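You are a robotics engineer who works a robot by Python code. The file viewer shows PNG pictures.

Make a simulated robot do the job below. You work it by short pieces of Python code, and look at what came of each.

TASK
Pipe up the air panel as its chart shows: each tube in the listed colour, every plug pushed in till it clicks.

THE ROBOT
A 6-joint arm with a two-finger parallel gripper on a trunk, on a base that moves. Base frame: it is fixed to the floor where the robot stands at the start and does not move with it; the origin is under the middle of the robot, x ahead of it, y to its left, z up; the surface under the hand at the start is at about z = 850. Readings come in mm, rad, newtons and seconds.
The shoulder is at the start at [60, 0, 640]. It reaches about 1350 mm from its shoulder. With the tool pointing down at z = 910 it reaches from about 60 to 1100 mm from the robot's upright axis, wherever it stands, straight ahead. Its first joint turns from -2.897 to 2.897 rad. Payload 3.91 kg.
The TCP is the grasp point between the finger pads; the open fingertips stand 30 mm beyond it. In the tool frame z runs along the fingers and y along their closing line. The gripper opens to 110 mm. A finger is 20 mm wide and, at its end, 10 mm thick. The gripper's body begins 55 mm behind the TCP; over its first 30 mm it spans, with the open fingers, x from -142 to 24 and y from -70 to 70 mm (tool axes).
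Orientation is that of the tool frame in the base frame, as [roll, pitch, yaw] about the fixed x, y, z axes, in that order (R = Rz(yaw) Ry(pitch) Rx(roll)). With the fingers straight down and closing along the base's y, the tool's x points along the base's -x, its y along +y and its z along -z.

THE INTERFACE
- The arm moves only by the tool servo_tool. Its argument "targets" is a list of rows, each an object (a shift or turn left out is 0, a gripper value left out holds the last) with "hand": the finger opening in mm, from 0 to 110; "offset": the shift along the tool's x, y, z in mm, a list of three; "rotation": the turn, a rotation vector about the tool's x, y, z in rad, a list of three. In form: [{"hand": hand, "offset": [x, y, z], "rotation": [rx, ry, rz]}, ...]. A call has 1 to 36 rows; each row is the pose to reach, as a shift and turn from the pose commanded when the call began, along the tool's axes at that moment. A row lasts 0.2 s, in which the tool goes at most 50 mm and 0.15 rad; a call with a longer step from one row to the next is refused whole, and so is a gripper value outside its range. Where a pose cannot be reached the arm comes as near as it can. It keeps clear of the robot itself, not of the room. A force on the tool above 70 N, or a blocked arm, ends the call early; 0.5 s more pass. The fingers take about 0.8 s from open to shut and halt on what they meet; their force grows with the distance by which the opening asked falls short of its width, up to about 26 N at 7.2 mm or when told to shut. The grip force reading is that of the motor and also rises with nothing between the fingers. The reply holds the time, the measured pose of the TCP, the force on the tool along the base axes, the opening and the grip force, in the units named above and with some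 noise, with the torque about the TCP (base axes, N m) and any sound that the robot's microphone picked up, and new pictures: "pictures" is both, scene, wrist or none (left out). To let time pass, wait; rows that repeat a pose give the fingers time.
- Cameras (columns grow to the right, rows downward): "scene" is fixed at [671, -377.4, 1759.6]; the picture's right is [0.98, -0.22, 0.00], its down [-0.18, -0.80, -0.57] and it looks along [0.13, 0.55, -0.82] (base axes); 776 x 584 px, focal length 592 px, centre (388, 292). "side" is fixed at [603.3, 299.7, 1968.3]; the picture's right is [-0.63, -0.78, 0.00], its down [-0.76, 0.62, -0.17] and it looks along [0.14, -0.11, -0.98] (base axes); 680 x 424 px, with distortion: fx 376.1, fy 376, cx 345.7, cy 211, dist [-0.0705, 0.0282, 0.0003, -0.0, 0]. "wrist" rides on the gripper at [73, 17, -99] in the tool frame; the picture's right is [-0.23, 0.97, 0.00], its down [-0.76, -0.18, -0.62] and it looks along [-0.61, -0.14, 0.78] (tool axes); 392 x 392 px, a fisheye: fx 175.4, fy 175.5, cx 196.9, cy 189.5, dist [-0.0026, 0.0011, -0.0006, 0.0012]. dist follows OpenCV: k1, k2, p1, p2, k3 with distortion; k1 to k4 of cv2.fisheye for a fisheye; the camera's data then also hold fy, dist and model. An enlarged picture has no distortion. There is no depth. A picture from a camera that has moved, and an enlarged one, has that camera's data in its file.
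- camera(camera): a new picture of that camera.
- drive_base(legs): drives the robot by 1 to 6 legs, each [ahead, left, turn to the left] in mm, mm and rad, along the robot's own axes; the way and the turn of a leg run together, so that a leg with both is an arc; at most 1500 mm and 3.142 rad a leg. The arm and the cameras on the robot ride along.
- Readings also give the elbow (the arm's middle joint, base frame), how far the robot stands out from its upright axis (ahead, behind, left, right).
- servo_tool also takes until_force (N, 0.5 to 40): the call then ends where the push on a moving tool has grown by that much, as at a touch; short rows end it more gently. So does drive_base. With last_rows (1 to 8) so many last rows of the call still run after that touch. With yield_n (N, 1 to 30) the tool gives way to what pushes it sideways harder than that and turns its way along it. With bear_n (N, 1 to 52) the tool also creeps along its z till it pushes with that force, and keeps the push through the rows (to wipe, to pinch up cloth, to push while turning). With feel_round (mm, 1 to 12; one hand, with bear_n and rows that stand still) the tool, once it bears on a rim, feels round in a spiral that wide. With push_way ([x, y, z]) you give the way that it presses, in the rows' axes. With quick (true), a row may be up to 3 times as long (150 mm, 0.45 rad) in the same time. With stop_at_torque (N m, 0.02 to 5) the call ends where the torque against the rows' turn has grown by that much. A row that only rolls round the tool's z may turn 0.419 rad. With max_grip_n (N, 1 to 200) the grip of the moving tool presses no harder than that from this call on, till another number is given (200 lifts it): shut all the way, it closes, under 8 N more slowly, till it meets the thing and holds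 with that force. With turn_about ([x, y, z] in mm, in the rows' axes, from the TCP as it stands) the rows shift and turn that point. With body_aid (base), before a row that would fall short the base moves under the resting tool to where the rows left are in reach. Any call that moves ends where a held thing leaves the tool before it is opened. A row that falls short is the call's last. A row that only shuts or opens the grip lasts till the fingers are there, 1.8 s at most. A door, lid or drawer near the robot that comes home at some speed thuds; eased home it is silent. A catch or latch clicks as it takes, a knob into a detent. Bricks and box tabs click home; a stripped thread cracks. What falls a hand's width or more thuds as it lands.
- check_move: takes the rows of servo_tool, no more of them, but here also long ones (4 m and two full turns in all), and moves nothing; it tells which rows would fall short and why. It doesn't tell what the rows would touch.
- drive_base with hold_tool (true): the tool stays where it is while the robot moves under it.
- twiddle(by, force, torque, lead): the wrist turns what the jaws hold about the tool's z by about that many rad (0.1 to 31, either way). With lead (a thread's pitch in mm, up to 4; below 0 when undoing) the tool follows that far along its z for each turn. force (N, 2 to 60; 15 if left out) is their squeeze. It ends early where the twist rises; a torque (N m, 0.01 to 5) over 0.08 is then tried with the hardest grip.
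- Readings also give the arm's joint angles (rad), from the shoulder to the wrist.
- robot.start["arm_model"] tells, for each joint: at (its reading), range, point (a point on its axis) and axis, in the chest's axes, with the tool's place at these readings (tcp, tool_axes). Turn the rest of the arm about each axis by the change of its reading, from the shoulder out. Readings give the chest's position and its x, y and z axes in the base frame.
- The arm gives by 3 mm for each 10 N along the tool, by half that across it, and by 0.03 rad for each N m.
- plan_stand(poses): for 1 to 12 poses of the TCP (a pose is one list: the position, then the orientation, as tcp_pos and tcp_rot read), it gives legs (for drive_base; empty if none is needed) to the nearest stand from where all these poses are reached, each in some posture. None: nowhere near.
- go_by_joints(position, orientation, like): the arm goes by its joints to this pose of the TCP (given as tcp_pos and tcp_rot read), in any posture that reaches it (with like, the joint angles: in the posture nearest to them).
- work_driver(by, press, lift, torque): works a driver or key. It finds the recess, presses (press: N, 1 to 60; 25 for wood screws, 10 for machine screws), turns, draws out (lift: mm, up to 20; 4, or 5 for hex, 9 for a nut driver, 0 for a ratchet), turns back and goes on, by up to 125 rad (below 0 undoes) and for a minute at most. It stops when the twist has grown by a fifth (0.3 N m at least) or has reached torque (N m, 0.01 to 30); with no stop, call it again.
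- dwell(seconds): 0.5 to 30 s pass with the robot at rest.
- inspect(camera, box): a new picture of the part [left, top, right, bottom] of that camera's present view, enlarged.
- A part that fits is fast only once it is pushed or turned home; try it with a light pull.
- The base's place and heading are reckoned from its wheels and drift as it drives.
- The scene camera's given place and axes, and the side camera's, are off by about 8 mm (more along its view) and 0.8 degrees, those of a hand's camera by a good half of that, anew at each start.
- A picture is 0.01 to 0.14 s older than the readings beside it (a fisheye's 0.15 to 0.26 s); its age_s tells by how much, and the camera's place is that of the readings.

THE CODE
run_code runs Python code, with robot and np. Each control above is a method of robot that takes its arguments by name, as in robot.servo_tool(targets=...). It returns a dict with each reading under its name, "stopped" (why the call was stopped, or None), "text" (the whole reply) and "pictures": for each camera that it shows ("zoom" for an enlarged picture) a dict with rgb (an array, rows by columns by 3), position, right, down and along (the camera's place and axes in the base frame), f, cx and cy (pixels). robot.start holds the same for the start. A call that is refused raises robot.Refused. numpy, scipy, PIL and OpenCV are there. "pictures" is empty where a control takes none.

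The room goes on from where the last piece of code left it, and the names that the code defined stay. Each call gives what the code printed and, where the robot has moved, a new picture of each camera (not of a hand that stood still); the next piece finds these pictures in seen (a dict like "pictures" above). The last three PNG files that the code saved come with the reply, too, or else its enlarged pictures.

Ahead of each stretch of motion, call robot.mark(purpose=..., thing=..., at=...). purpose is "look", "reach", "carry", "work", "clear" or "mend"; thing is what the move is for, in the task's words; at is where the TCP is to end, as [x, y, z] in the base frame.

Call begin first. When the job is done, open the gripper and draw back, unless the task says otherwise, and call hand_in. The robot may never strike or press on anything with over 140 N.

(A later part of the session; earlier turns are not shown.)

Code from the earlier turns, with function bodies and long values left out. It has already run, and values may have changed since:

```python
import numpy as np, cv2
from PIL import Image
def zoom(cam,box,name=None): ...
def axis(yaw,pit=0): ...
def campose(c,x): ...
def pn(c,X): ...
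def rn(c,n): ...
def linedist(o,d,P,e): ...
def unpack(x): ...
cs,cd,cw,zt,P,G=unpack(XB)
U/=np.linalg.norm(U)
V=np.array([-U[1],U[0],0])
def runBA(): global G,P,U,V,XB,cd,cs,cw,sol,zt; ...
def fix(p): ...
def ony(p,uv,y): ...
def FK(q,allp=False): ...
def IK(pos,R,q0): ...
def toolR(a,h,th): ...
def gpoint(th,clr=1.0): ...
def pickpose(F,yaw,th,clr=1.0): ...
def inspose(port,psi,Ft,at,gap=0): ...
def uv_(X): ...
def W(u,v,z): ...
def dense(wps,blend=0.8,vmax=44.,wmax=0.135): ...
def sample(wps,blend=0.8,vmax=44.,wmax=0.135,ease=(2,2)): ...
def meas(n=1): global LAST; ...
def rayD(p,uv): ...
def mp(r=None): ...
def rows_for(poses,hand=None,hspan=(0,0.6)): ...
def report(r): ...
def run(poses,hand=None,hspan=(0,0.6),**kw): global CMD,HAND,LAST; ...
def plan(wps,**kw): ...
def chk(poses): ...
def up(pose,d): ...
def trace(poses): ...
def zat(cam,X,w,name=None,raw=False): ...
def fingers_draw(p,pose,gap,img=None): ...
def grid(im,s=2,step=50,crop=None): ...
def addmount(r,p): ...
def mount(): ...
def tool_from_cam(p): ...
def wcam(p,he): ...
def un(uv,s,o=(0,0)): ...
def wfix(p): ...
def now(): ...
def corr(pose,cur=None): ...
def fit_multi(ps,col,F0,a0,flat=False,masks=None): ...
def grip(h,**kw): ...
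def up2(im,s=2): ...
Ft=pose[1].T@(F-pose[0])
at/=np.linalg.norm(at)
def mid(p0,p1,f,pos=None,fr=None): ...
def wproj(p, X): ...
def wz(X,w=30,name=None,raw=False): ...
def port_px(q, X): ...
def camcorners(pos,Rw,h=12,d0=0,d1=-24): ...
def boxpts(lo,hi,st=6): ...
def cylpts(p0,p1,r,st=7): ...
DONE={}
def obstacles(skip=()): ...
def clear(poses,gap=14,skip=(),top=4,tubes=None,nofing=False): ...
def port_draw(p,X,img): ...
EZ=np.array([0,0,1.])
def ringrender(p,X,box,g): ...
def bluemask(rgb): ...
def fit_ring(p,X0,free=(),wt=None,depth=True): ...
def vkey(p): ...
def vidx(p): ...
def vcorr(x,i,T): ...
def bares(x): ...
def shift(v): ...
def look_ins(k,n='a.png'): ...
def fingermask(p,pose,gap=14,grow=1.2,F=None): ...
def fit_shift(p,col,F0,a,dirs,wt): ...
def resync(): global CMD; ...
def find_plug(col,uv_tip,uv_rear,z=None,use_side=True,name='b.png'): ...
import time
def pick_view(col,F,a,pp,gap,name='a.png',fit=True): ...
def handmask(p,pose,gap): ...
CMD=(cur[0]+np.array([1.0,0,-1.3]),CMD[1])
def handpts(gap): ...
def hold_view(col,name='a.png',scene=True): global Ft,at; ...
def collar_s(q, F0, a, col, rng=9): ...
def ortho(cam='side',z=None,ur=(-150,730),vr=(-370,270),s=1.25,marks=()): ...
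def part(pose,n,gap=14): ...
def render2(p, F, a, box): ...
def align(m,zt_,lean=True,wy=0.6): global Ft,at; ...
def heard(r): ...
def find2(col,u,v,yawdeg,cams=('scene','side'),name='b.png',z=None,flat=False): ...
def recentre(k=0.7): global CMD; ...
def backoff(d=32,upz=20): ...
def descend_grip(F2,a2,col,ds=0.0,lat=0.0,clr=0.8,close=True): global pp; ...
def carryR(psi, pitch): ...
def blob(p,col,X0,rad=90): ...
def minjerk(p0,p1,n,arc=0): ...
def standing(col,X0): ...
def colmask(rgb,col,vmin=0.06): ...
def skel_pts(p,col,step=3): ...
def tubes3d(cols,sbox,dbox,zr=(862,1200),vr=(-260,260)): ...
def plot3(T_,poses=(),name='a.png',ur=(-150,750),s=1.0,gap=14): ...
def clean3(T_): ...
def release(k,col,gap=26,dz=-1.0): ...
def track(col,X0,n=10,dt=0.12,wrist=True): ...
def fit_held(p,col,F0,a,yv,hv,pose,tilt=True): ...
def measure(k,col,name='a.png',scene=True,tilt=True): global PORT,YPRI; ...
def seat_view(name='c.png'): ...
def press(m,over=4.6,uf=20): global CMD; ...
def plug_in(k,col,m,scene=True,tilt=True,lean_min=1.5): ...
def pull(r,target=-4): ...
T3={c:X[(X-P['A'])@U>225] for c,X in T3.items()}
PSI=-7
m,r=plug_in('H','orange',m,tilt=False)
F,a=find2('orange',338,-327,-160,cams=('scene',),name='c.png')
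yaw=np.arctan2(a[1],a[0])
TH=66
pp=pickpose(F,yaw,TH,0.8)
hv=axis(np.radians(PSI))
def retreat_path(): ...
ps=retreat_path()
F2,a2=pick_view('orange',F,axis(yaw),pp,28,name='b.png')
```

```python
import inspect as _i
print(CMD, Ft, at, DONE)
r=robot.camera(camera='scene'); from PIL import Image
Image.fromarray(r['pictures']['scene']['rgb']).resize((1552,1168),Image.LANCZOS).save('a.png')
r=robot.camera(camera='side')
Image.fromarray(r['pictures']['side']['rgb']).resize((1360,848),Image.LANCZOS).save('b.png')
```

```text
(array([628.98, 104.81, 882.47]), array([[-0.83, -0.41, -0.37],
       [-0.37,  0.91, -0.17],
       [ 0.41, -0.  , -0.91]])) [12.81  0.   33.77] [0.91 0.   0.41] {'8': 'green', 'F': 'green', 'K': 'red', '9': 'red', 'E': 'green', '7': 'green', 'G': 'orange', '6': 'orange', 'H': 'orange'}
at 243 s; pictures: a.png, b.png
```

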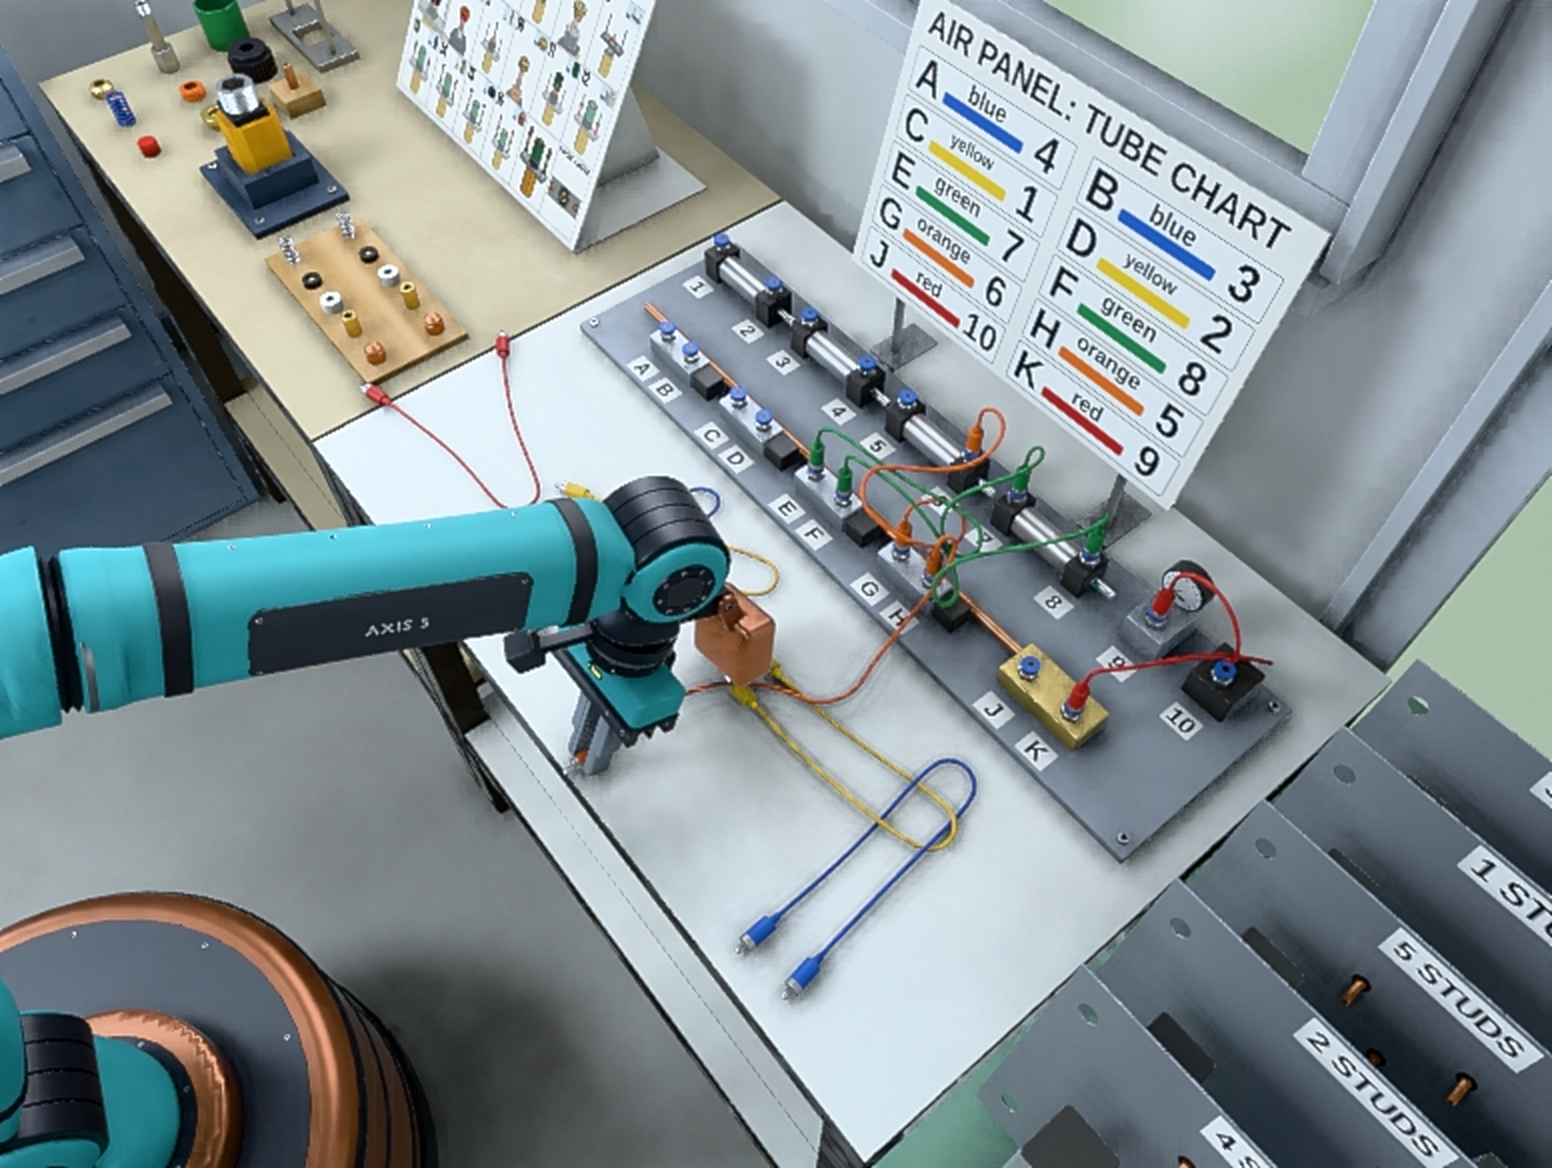

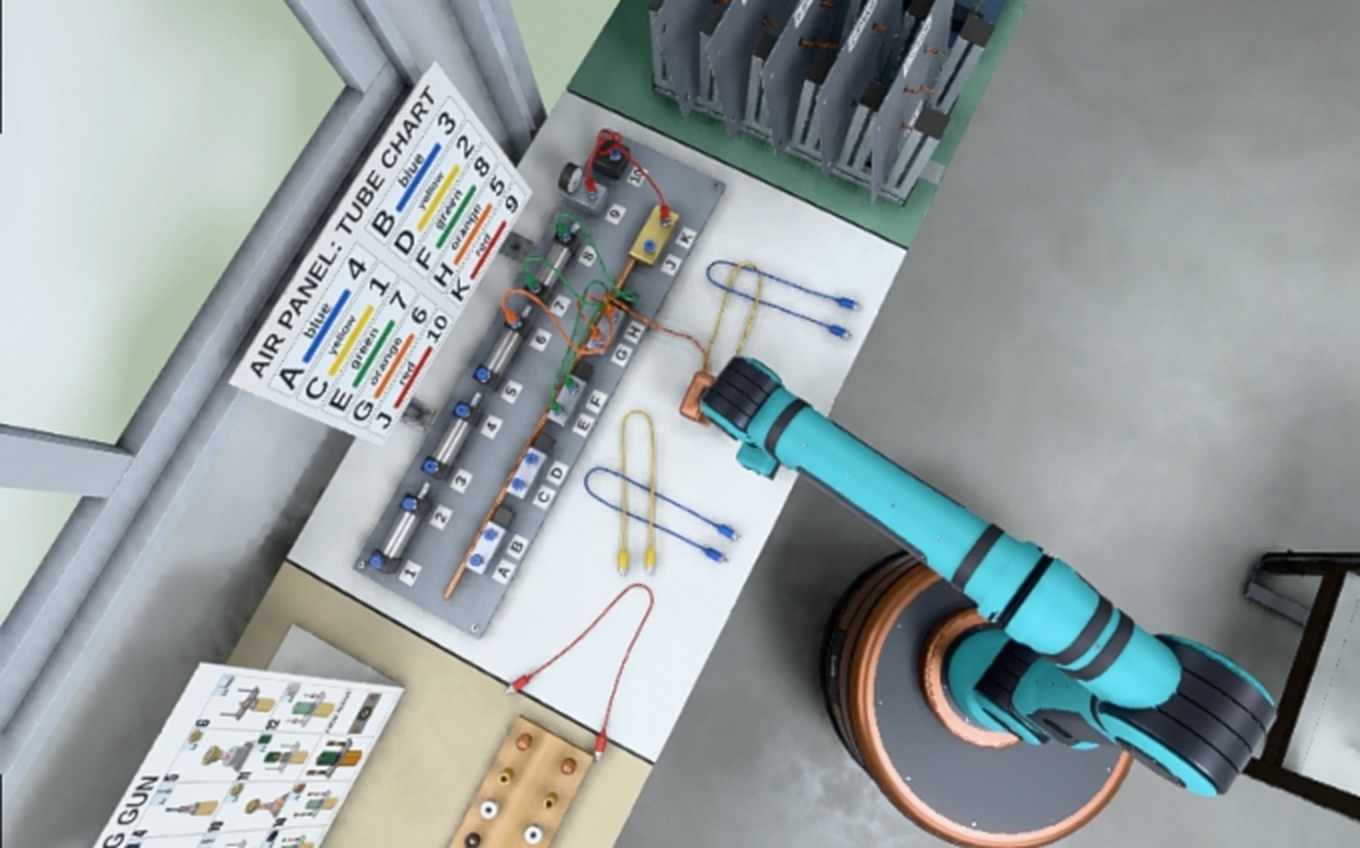

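```python
for PSI in (-35,-40,-43,-47,-52):
    hov=inspose(P['5'],PSI,Ft,at,gap=15); ins=inspose(P['5'],PSI,Ft,at,gap=-2)
    print(PSI, clear([hov,ins],skip=('5',),top=4))
print(T3.keys())
```

```text
-35 [('cam', 'pipe', 11.5, 1), ('fing', 'blk5', 16.1, 1), ('fing', 'port4', 19.2, 1), ('fing', 'cyl', 20.6, 1)]
-40 [('fing', 'blk5', 16.1, 1), ('fing', 'port4', 19.3, 1), ('fing', 'cyl', 20.6, 1), ('cam', 'blk3', 23.2, 1)]
-43 [('cam', 'blk3', 15.6, 1), ('fing', 'blk5', 16.1, 1), ('cam', 'cyl', 18.7, 1), ('fing', 'port4', 19.4, 1)]
-47 [('cam', 'blk3', 5.5, 1), ('cam', 'cyl', 9.7, 1), ('cam', 'port3', 12.1, 1), ('fing', 'blk5', 16.1, 1)]
-52 [('cam', 'blk3', -1.4, 1), ('cam', 'port3', -0.9, 1), ('cam', 'cyl', 0.4, 1), ('stalk', 'blk3', 8.3, 1)]
dict_keys(['green', 'orange'])
at 243 s; pictures: none, as the robot has not moved
```

```python
PSI=-41
hov=inspose(P['5'],PSI,Ft,at,gap=15)
pre=(hov[0]-22*U-4*V+EZ*62,hov[1])
w1=(CMD[0]+EZ*60+V*15-U*8,CMD[1])
w2=(W(240,-165,1060),carryR(-12,48))
w3=(W(160,10,1085),carryR(-36,80))
ps=plan([w1,w2,w3,pre])
Q=trace(ps)
print(clear(ps,tubes=T3,top=8))
Hh=P['H']+[0,0,30]
print([int(np.linalg.norm(p+R@(Ft-at*26)-Hh)) for p,R in ps])
print([uv_(p).round(0) for p,R in ps])
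print(Q[:,4].round(2))
```

```text
n 20 qmin [-0.65  0.09  1.06 -1.16  1.17 -0.19] qmax [-0.22  0.61  1.76 -0.05  1.7   1.56] max step [0.05 0.07 0.08 0.14 0.07 0.15]
[('fing', 'table', 14.1, 0), ('body', 'chart', 32.8, 19), ('orange', 'table', 35.4, 0), ('orange', 'green', 44.1, 6), ('orange', 'orange', 54.6, 6), ('orange', 'chart', 60.1, 19), ('fing', 'green', 87.7, 13), ('body', 'green', 105.0, 19)]
[326, 316, 302, 286, 272, 259, 249, 242, 238, 237, 234, 230, 231, 237, 248, 259, 249, 239, 235, 235]
[array([ 336., -315.,  896.]), array([ 333., -308.,  922.]), array([ 324., -294.,  949.]), array([ 314., -278.,  964.]), array([ 302., -261.,  979.]), array([ 291., -244.,  993.]), array([ 280., -227., 1008.]), array([ 269., -210., 1022.]), array([ 258., -193., 1037.]), array([ 247., -175., 1051.]), array([ 234., -152., 1061.]), array([ 220., -120., 1066.]), array([ 205.,  -88., 1071.]), array([ 190.,  -56., 1076.]), array([ 176.,  -24., 1080.]), array([ 164.,    8., 1081.]), array([ 170.,   41., 1062.]), array([ 180.,   73., 1038.]), array([ 186.,   94., 1022.]), array([ 190.,  105., 1014.])]
[1.64 1.69 1.7  1.64 1.57 1.5  1.43 1.36 1.29 1.23 1.19 1.17 1.18 1.21 1.26 1.3  1.31 1.31 1.32 1.32]
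at 243 s; pictures: none, as the robot has not moved
```

```python
robot.mark(purpose='carry',thing='orange tube plug to port 5',at=[float(v) for v in hov[0]])
r=run(ps)
time.sleep(0.3)
Image.fromarray(zat('scene',W(290,40,950),230)['rgb']).save('a.png')
```

```text
t 247.5 pos [ 953.5  414.3 1012.7] err [-0.35 -0.03 -1.25] rot err(mrad) [-3.7 -0.8 -4.1] F [-0.5, -0.7, 0.4] gap 12.6 26.1 q [-0.62  0.59  1.07 -1.17  1.32  1.57] stop None
    ["joints allow a turn about the tool's z of: [1.396, -4.538]"]
at 247 s; pictures: scene, wrist, side, a.png
```

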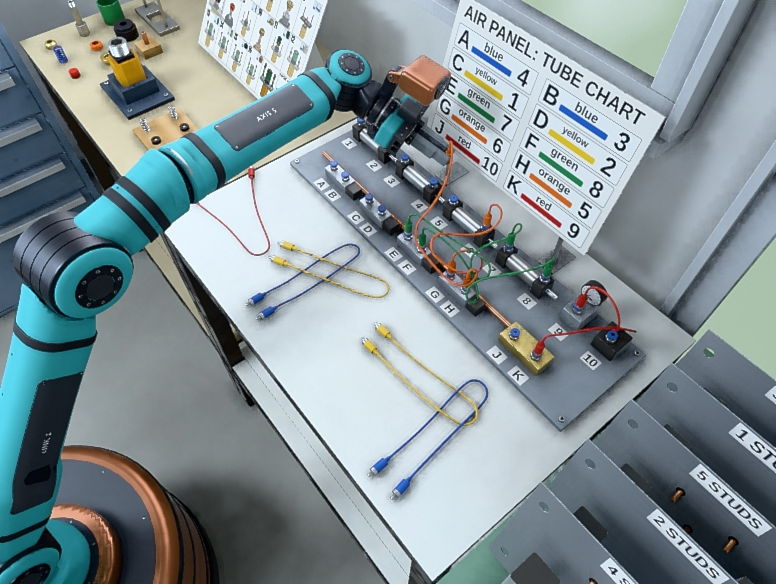

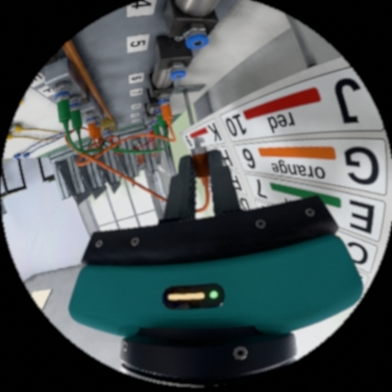

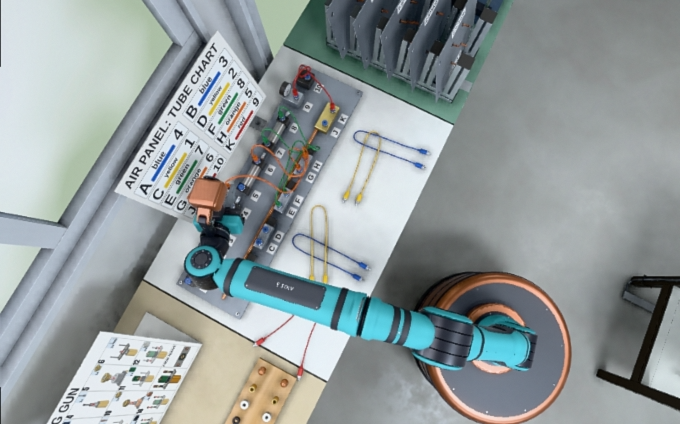

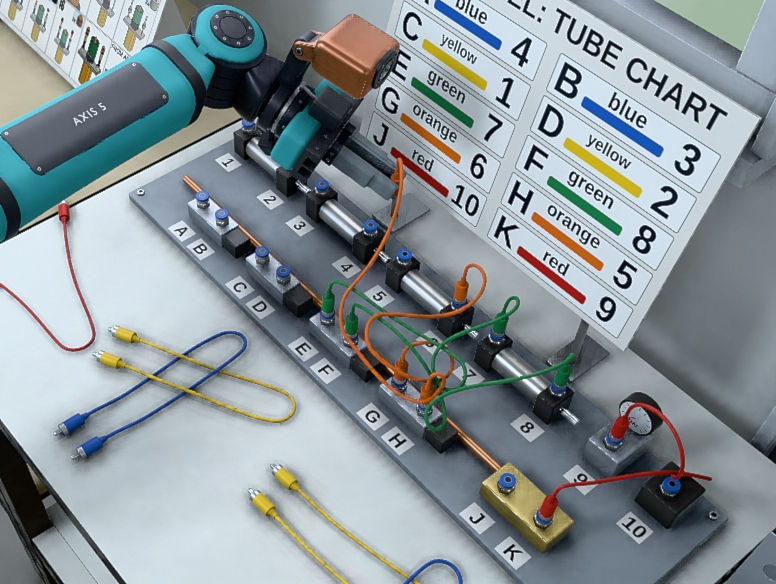

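```python
recentre()
ps=plan([(hov[0]+EZ*22-4*U,hov[1]),hov]); print(clear(ps,skip=('5',)))
r=run(ps); time.sleep(0.3)
m=measure('5','orange')
```

```text
[('cam', 'port3', 28.0, 3), ('cam', 'blk3', 28.0, 3), ('body', 'chart', 28.8, 3), ('cam', 'cyl', 32.7, 3)]
t 248.9 pos [966.7 396.3 952.1] err [0.15 0.38 0.15] rot err(mrad) [-3.7 -0.8 -4.1] F [-0.1, -1.1, 1.3] gap 12.6 25.9 q [-0.6   0.6   1.17 -1.2   1.26  1.66] stop None
    ["joints allow a turn about the tool's z of: [1.222, -4.538]"]
slip -0.2 model y,h,z [-0.57  0.43 16.43]  wrist y,z [ 0.48 16.77]
scene y,h of collar [-0.1   0.13]  h of grip point 0.24 lean in grip -0.4 deg axis [   -4.     2. -1000.]
at 249 s; pictures: scene, wrist, side, a.png
```

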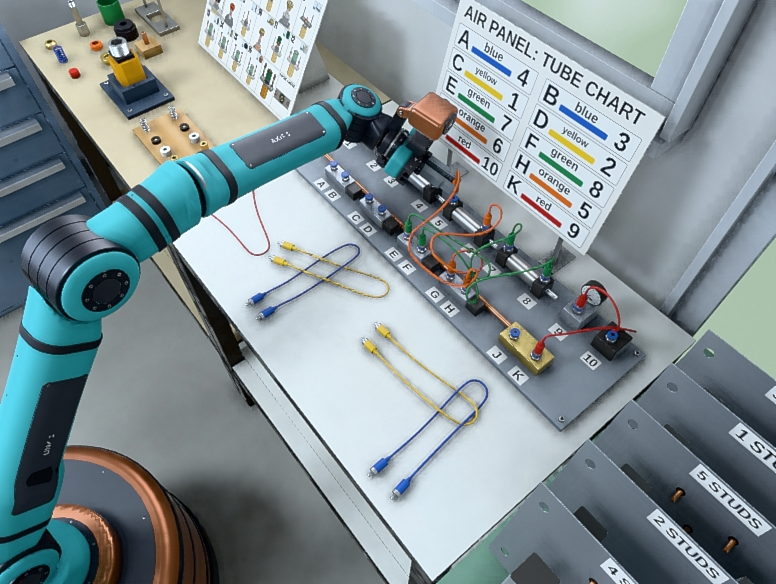

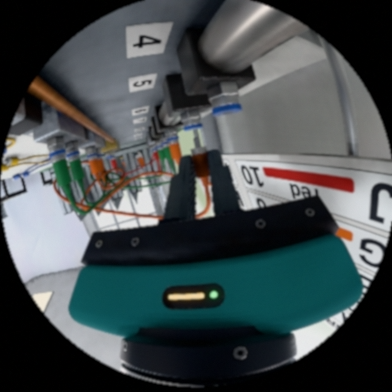

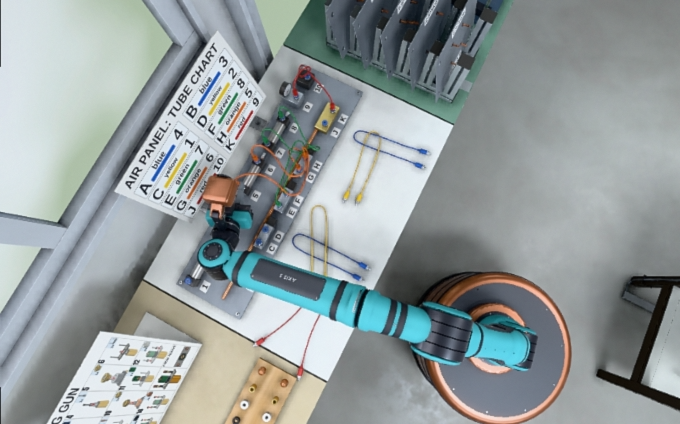

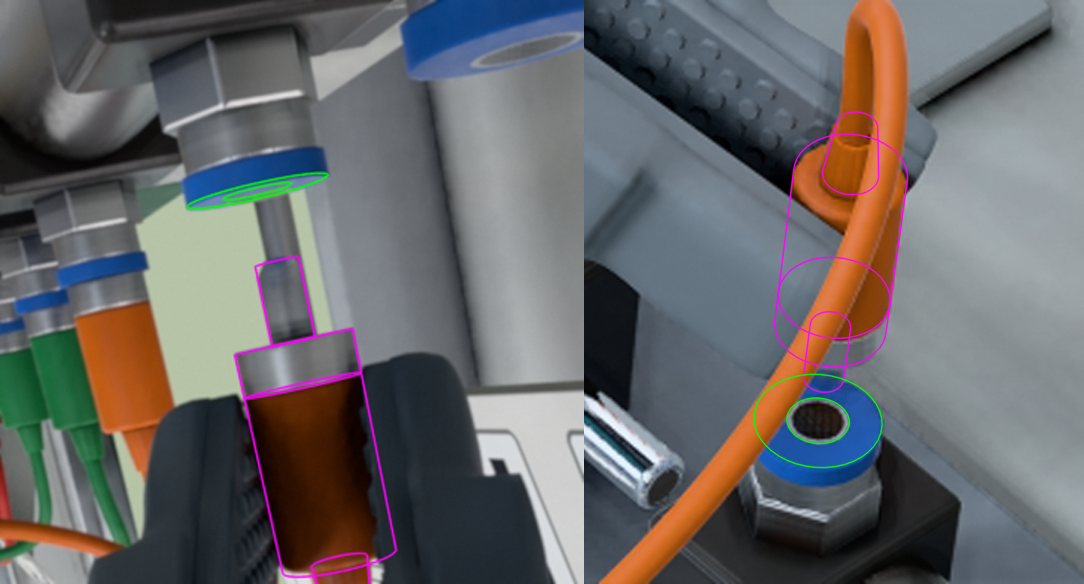

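```python
m,r=plug_in('5','orange',m,tilt=False)
```

```text
t 249.7 pos [966.3 396.7 946.8] err [-0.01  0.78  0.63] rot err(mrad) [-3.7 -0.8 -4.1] F [-0.3, 0.2, -0.3] gap 12.6 26.1 q [-0.6   0.6   1.18 -1.2   1.25  1.67] stop None
    ["joints allow a turn about the tool's z of: [1.222, -4.538]"]
slip 0.0 model y,h,z [ 0.04 -0.96 10.93]  wrist y,z [ 0.62 11.48]
scene y,h of collar [-0.2  -0.44]  h of grip point -0.43 lean in grip -0.0 deg axis [    0.    -2. -1000.]
t 251.8 pos [966.1 396.3 935.9] err [-0.4   0.82  5.81] rot err(mrad) [ -9.4 -10.4  -2.6] F [0.5, -0.5, 13.9] gap 12.6 26.3 q [-0.6   0.61  1.19 -1.22  1.25  1.69] stop None
    ["joints allow a turn about the tool's z of: [1.222, -4.712]", 'heard: snap']
torque [-0.21, -0.2, 0.01]
t 252.5 pos [966.5 396.2 936.1] err [ 0.    0.72 -3.33] rot err(mrad) [-5.5  2.1 -2.4] F [-0.4, -2.5, -2.3] gap 12.6 26.3 q [-0.6   0.61  1.19 -1.2   1.25  1.68] stop None
    ["joints allow a turn about the tool's z of: [1.222, -4.538]"]
pull: rose 0.8 for 9.3 commanded
at 253 s; pictures: scene, wrist, side, b.png, c.png
```

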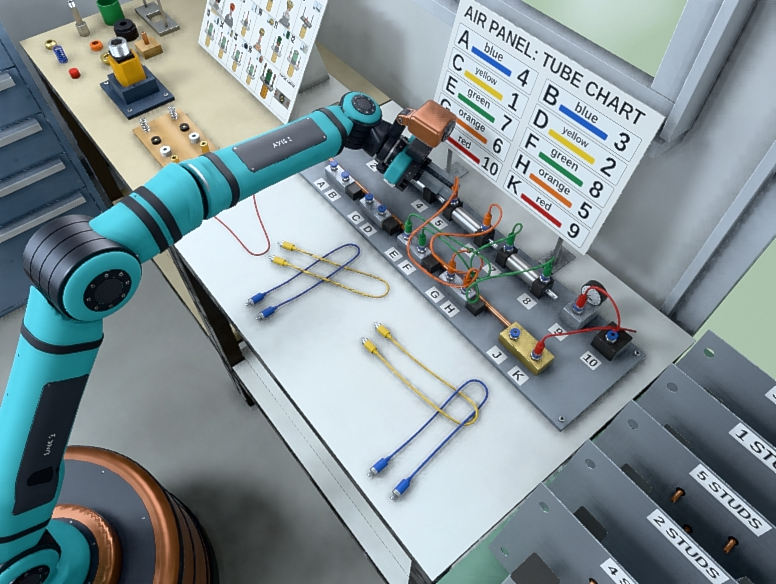

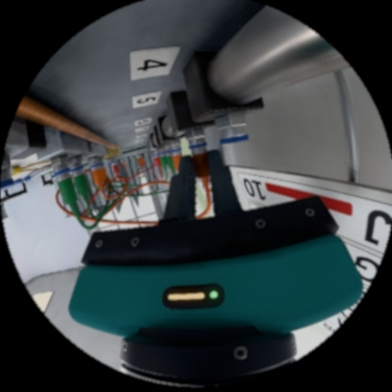

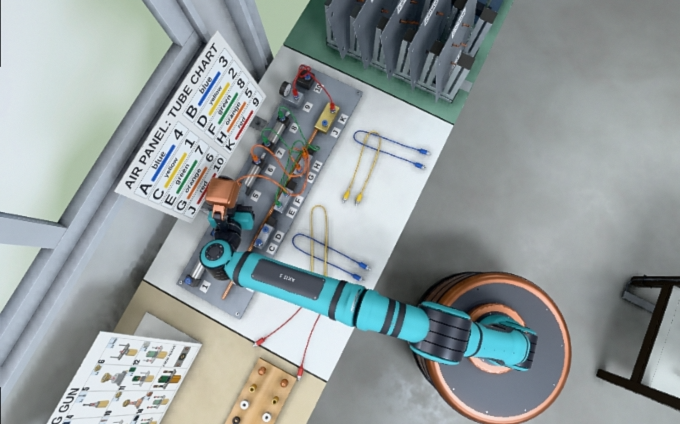

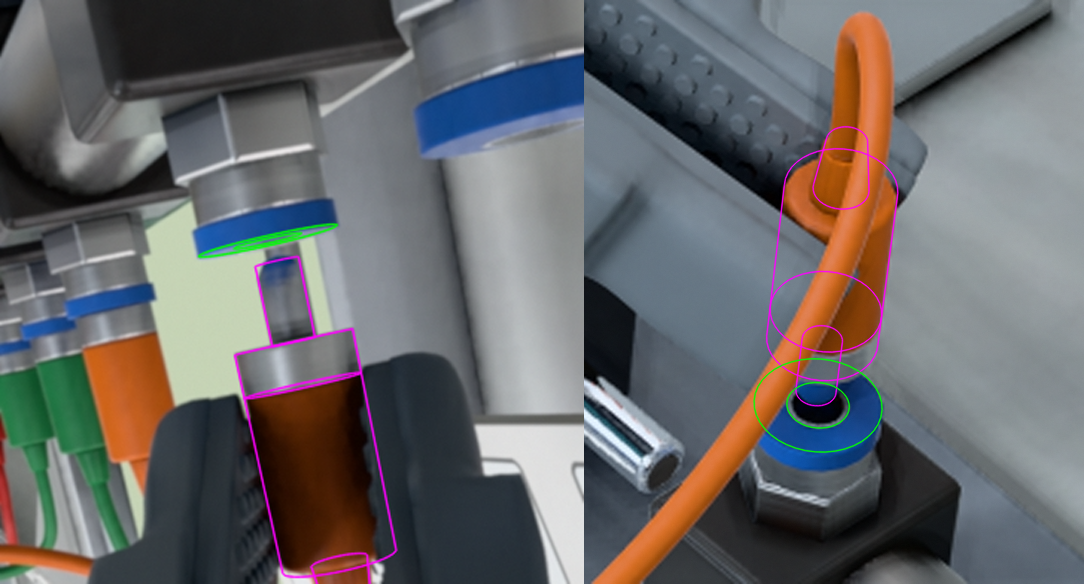

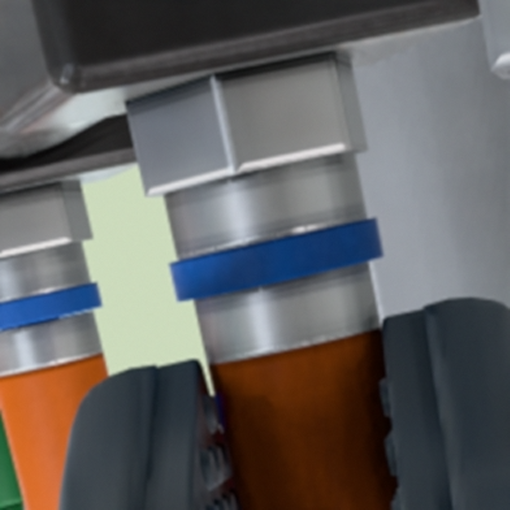

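```python
Image.fromarray(up2(zat('scene',W(165,-150,zt),75)['rgb'],1.4)).save('a.png')
Image.fromarray(up2(zat('scene',W(560,-135,zt),65)['rgb'],1.4)).save('b.png')
Image.fromarray(up2(zat('side',W(560,-135,zt),75)['rgb'],1.4)).save('c.png')
```

```text
at 253 s; pictures: a.png, b.png, c.png
```

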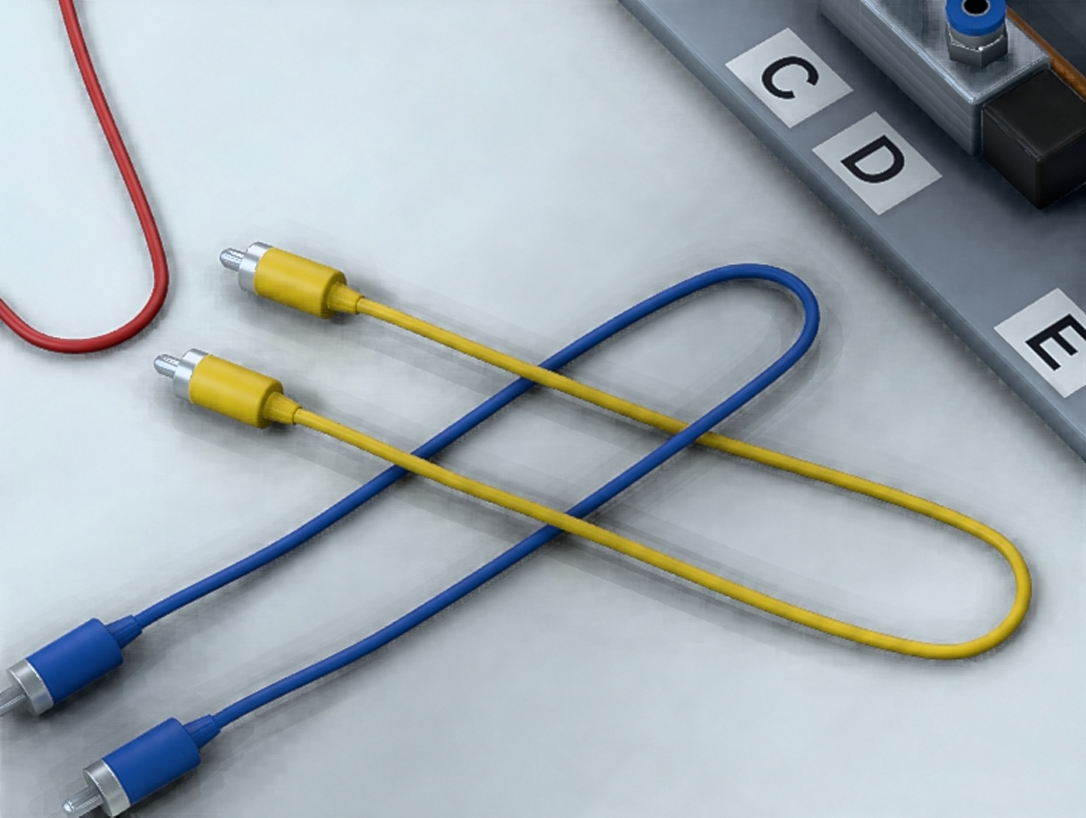

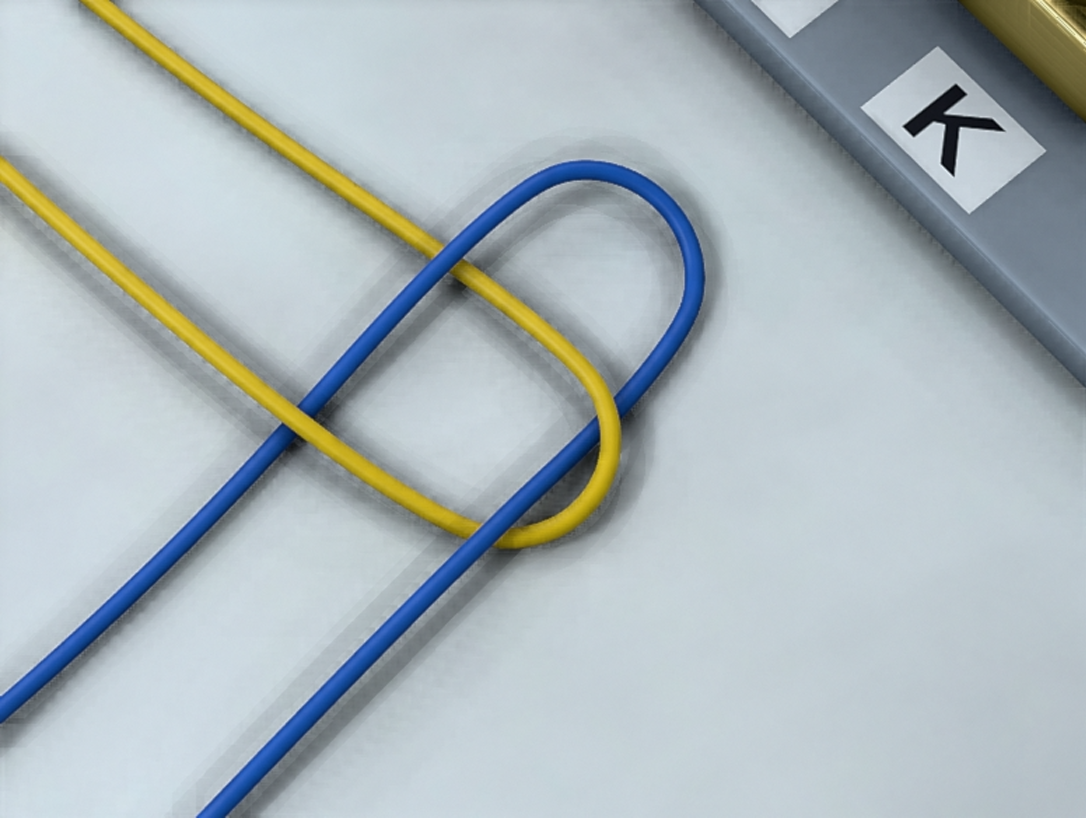

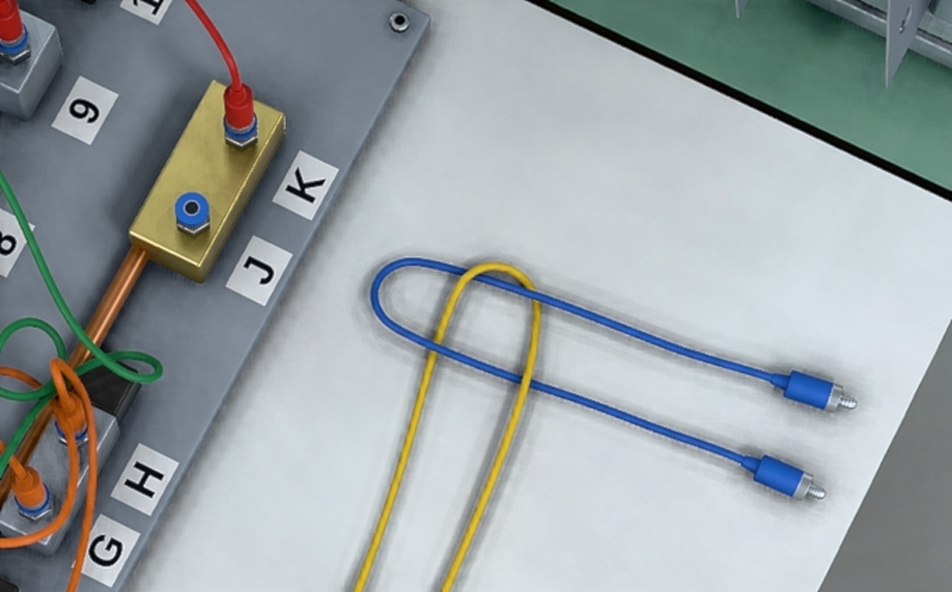

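```python
F,a=find2('yellow',113,-214,142,cams=('scene',)); F[2]=zt+7
yaw=np.arctan2(a[1],a[0]); TH=66
pp=pickpose(F,yaw,TH,0.8)
print(clear([pp],gap=25,top=5))
bo=backoff(30,25)
w2=(W(150,20,1060),mid(CMD,pp,0.25)[1])
w3=(W(125,-170,1010),mid(CMD,pp,0.85)[1])
ps=plan([bo,w2,w3,up(pp,60),up(pp,18)]); Q=trace(ps)
T3,_,_=tubes3d(['green','orange'],[380,150,600,340],[215,85,350,225])
print(clear(ps,gap=26,skip=('5',),tubes=T3,top=8))
plot3(T3,[ps[3],ps[8]])
```

```text
F [620.71 362.92 857.19] uv [  99.52 -219.55  857.19] yaw 141.2 pitch 0.0
[('fing', 'table', 0.8, 0), ('orange', 'table', 22.1, 0)]
n 16 qmin [-0.63  0.21  1.08 -1.19  1.26  1.03] qmax [-0.43  0.61  1.66  0.37  1.56  1.67] max step [0.03 0.04 0.09 0.15 0.06 0.09]
[('fing', 'orange', 15.0, 0), ('fing', 'table', 18.8, 15), ('fing', 'port4', 27.3, 0), ('cam', 'pipe', 29.3, 0), ('orange', 'orange', 29.3, 12), ('fing', 'blk5', 29.7, 0), ('cam', 'blk3', 30.0, 0), ('cam', 'port3', 32.6, 0)]
at 253 s; pictures: b.png, a.png
```

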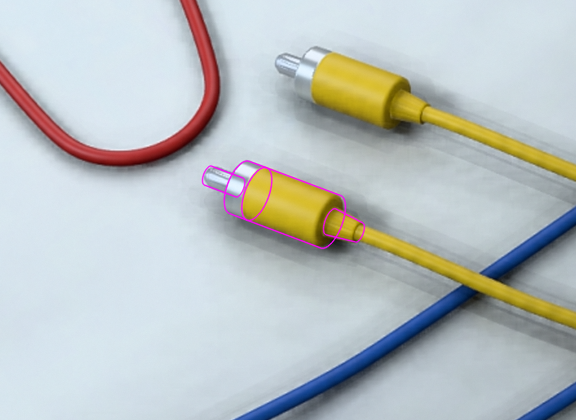

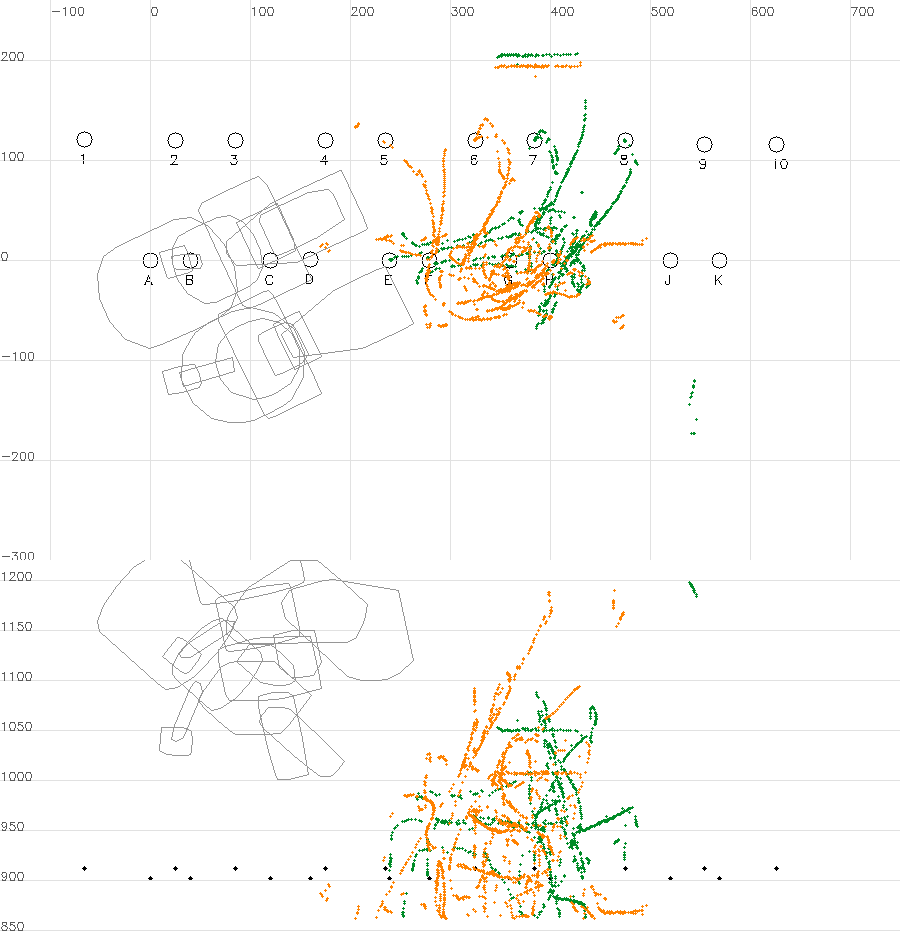

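```python
release('5','orange',gap=25)
bo=backoff(30,25)
w2=(W(140,20,1040),mid(CMD,pp,0.25)[1])
ps=plan([bo,w2,w3,up(pp,60),up(pp,18)])
print(clear(ps,gap=25,skip=('5',),tubes=T3,top=5))
robot.mark(purpose='reach',thing='yellow tube plug',at=[float(v) for v in pp[0]])
r=run(ps)
F2,a2=pick_view('yellow',F,axis(yaw),pp,25,'a.png')
```

```text
t 253.3 pos [965.4 396.4 938.2] err [-1.1   0.92 -0.23] rot err(mrad) [-4.8  4.1 -4.3] F [-0.3, 0.2, 0.4] gap 24.8 0.0 q [-0.6   0.61  1.18 -1.2   1.25  1.67] stop None
    ["joints allow a turn about the tool's z of: [1.222, -4.538]"]
[('fing', 'orange', 14.9, 0), ('fing', 'table', 18.8, 15), ('fing', 'port4', 26.3, 0), ('cam', 'pipe', 28.6, 0), ('fing', 'blk5', 28.8, 0)]
t 257.1 pos [640.3 347.  900.4] err [ 0.39 -0.47 -0.07] rot err(mrad) [-0.1 -1.  -2.3] F [0.1, 0.1, 0.0] gap 24.8 0.1 q [-0.43  0.21  1.67  0.37  1.47  1.03] stop None
    ["joints allow a turn about the tool's z of: [1.92, -4.014]"]
wrist sees plug at [-1.96 -0.53  0.  ] yaw -0.5
at 257 s; pictures: scene, wrist, side, a.png
```

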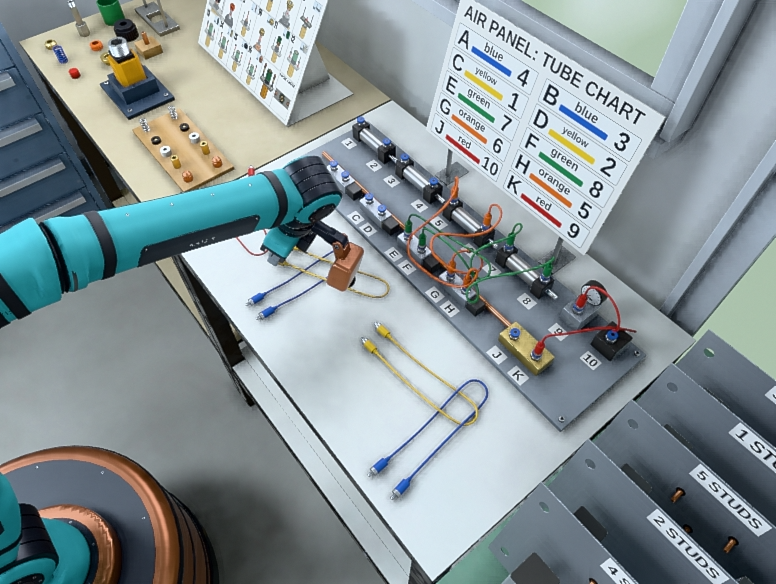

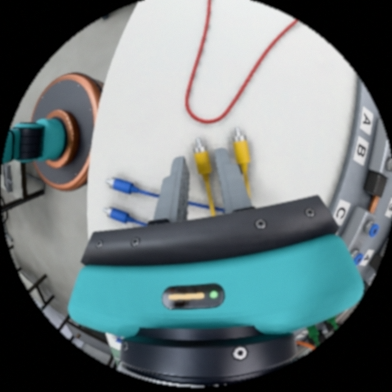

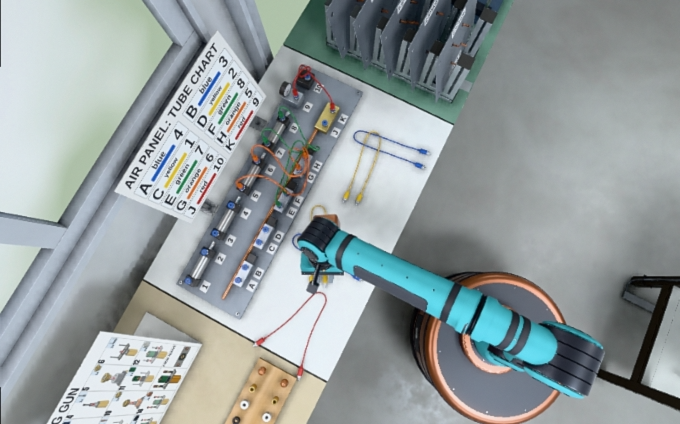

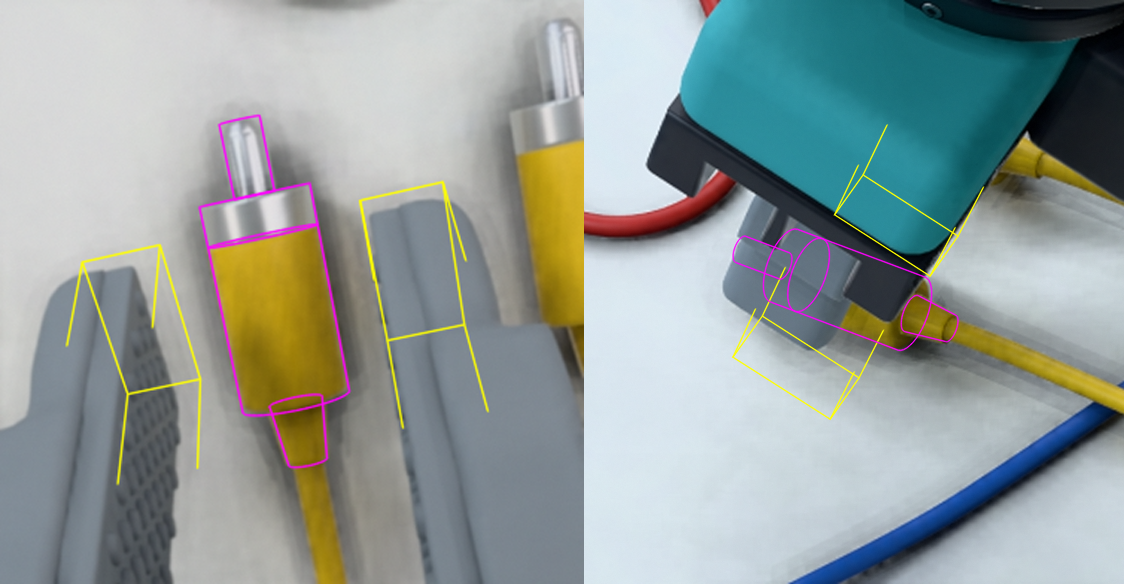

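```python
r=descend_grip(F2,a2,'yellow',ds=0.7,clr=0.7)
T3,_,_=tubes3d(['green','orange'],[380,150,600,340],[215,85,350,225])
for PSI in (-15,-20,-25,-30,-38):
    hov=inspose(P['D'],PSI,Ft,at,gap=15); ins=inspose(P['D'],PSI,Ft,at,gap=-2)
    print(PSI, clear([hov,ins],skip=('D',),top=4,gap=24))
```

```text
t 258.1 pos [638.5 347.  883.4] err [-1.17 -0.27  0.88] rot err(mrad) [-2.2 -1.9 -2.9] F [0.2, 0.0, -0.3] gap 24.8 0.0 q [-0.43  0.21  1.69  0.38  1.44  1.03] stop None
    ["joints allow a turn about the tool's z of: [1.92, -4.014]"]
t 258.7 pos [638.3 347.1 883.1] err [-1.37 -0.17  0.58] rot err(mrad) [-3.7 -0.7 -2.1] F [0.9, 0.4, 1.9] gap 12.6 26.2 q [-0.43  0.22  1.69  0.37  1.44  1.03] stop None
    ['mean force: [0.1, 0.18, 0.87]', "joints allow a turn about the tool's z of: [1.92, -4.014]"]
s 0.6999999999999655 Ft [12.68  0.   33.82] nominal [12.15  0.   33.29] theta 66.25430968586595
-15 [('fing', 'portC', 8.8, 1), ('fing', 'blkD', 16.0, 1), ('fing', 'blkC', 16.1, 1), ('fing', 'pipe', 21.8, 1)]
-20 [('fing', 'portC', 9.0, 1), ('fing', 'blkD', 16.0, 1), ('fing', 'blkC', 16.2, 1), ('fing', 'pipe', 21.6, 1)]
-25 [('fing', 'portC', 9.2, 1), ('fing', 'blkD', 16.0, 1), ('fing', 'blkC', 16.5, 1), ('fing', 'pipe', 21.5, 1)]
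-30 [('fing', 'portC', 9.5, 1), ('fing', 'blkD', 16.0, 1), ('fing', 'blkC', 17.0, 1), ('fing', 'pipe', 21.5, 1)]
-38 [('fing', 'portC', 10.4, 1), ('fing', 'blkD', 16.0, 1), ('fing', 'blkC', 18.3, 1), ('cam', 'panel', 20.3, 1)]
at 259 s; pictures: scene, wrist, side, a.png
```

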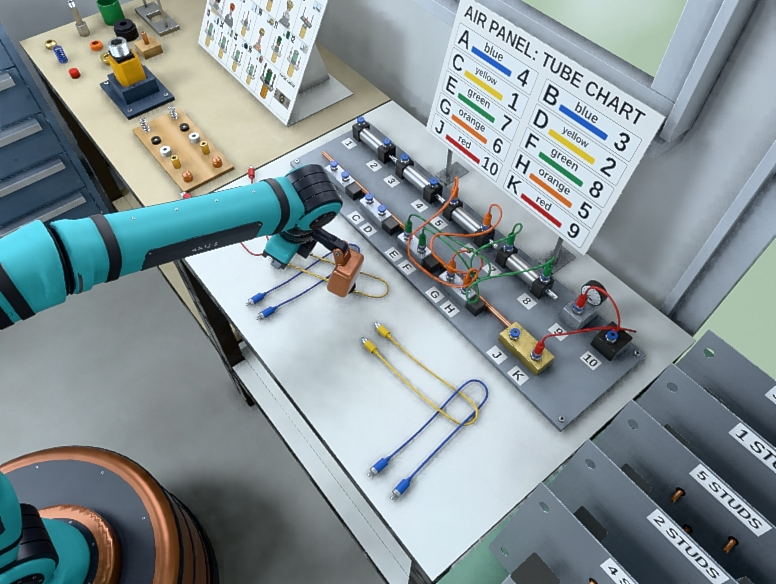

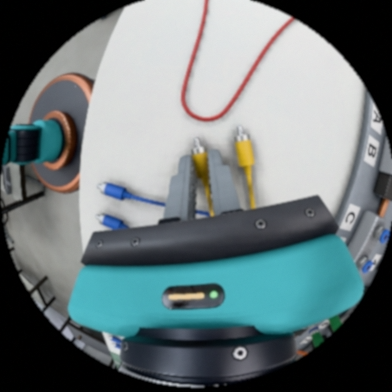

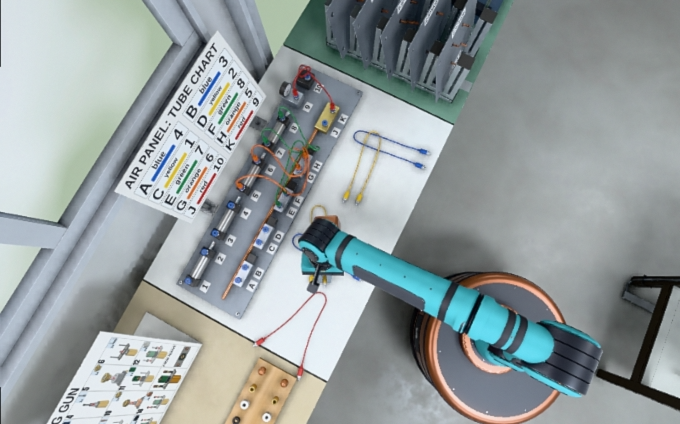

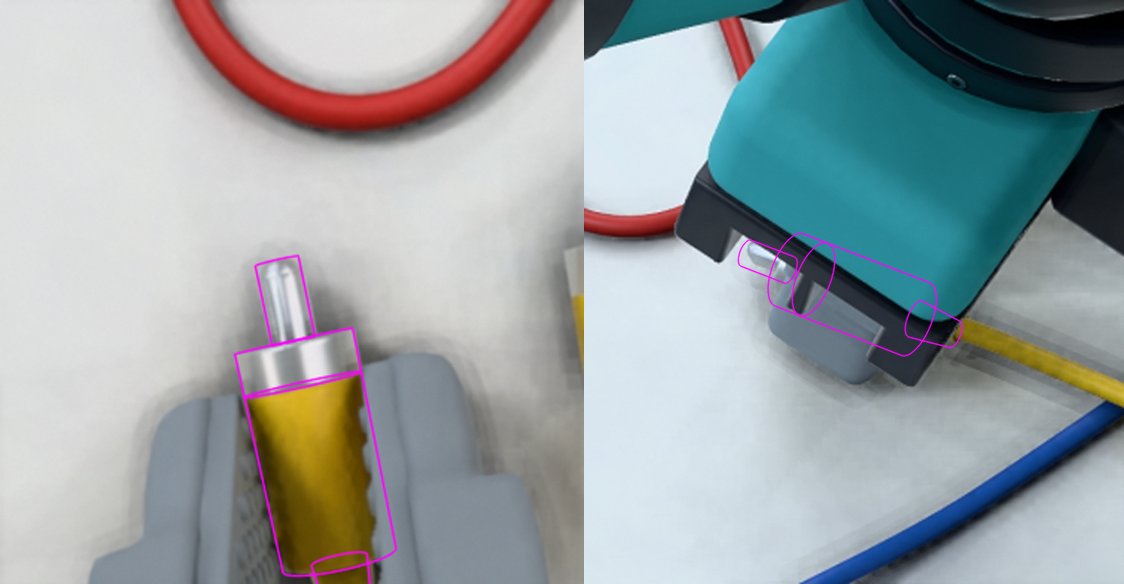

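```python
PSI=-22
hov=inspose(P['D'],PSI,Ft,at,gap=15)
w1=(CMD[0]+EZ*42+U*6+V*6,carryR(-38,8))
w2=(W(122,-115,968),carryR(-30,52))
w3=(hov[0]+EZ*30-V*14-U*3,carryR(PSI,86))
ps=plan([w1,w2,w3,(hov[0]+EZ*10,hov[1]),hov]); Q=trace(ps)
c=clear(ps,tubes=T3,skip=('D',),top=6); print(c)
print([int(np.linalg.norm(p+R@(Ft-at*26)-W(295,-100,853))) for p,R in ps])
assert min(x[2] for x in c)>7
robot.mark(purpose='carry',thing='yellow tube plug to port D',at=[float(v) for v in hov[0]])
r=run(ps); time.sleep(0.3)
m=measure('D','yellow')
```

```text
n 15 qmin [-0.68  0.2   1.54 -1.32  0.98  1.04] qmax [-0.44  0.33  1.67  0.34  1.44  1.77] max step [0.03 0.02 0.03 0.16 0.06 0.1 ]
[('fing', 'table', 12.7, 0), ('fing', 'portC', 25.3, 14), ('fing', 'orange', 30.1, 14), ('orange', 'orange', 30.2, 2), ('fing', 'blkD', 33.0, 14), ('fing', 'blkC', 33.6, 14)]
[201, 197, 191, 185, 182, 180, 181, 183, 184, 184, 187, 192, 197, 193, 190]
t 262.4 pos [822.  407.9 941.2] err [ 0.23  0.11 -0.51] rot err(mrad) [-0.5  0.6  1.9] F [-0.1, 0.3, 0.1] gap 12.5 25.9 q [-0.68  0.32  1.64 -1.32  0.98  1.77] stop None
    ["joints allow a turn about the tool's z of: [1.222, -4.712]"]
slip -0.2 model y,h,z [-0.01  0.53 15.12]  wrist y,z [ 0.78 15.84]
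scene y,h of collar [0.38 1.33]  h of grip point 1.32 lean in grip 0.0 deg axis [   -0.     1. -1000.]
at 262 s; pictures: scene, wrist, side, a.png
```

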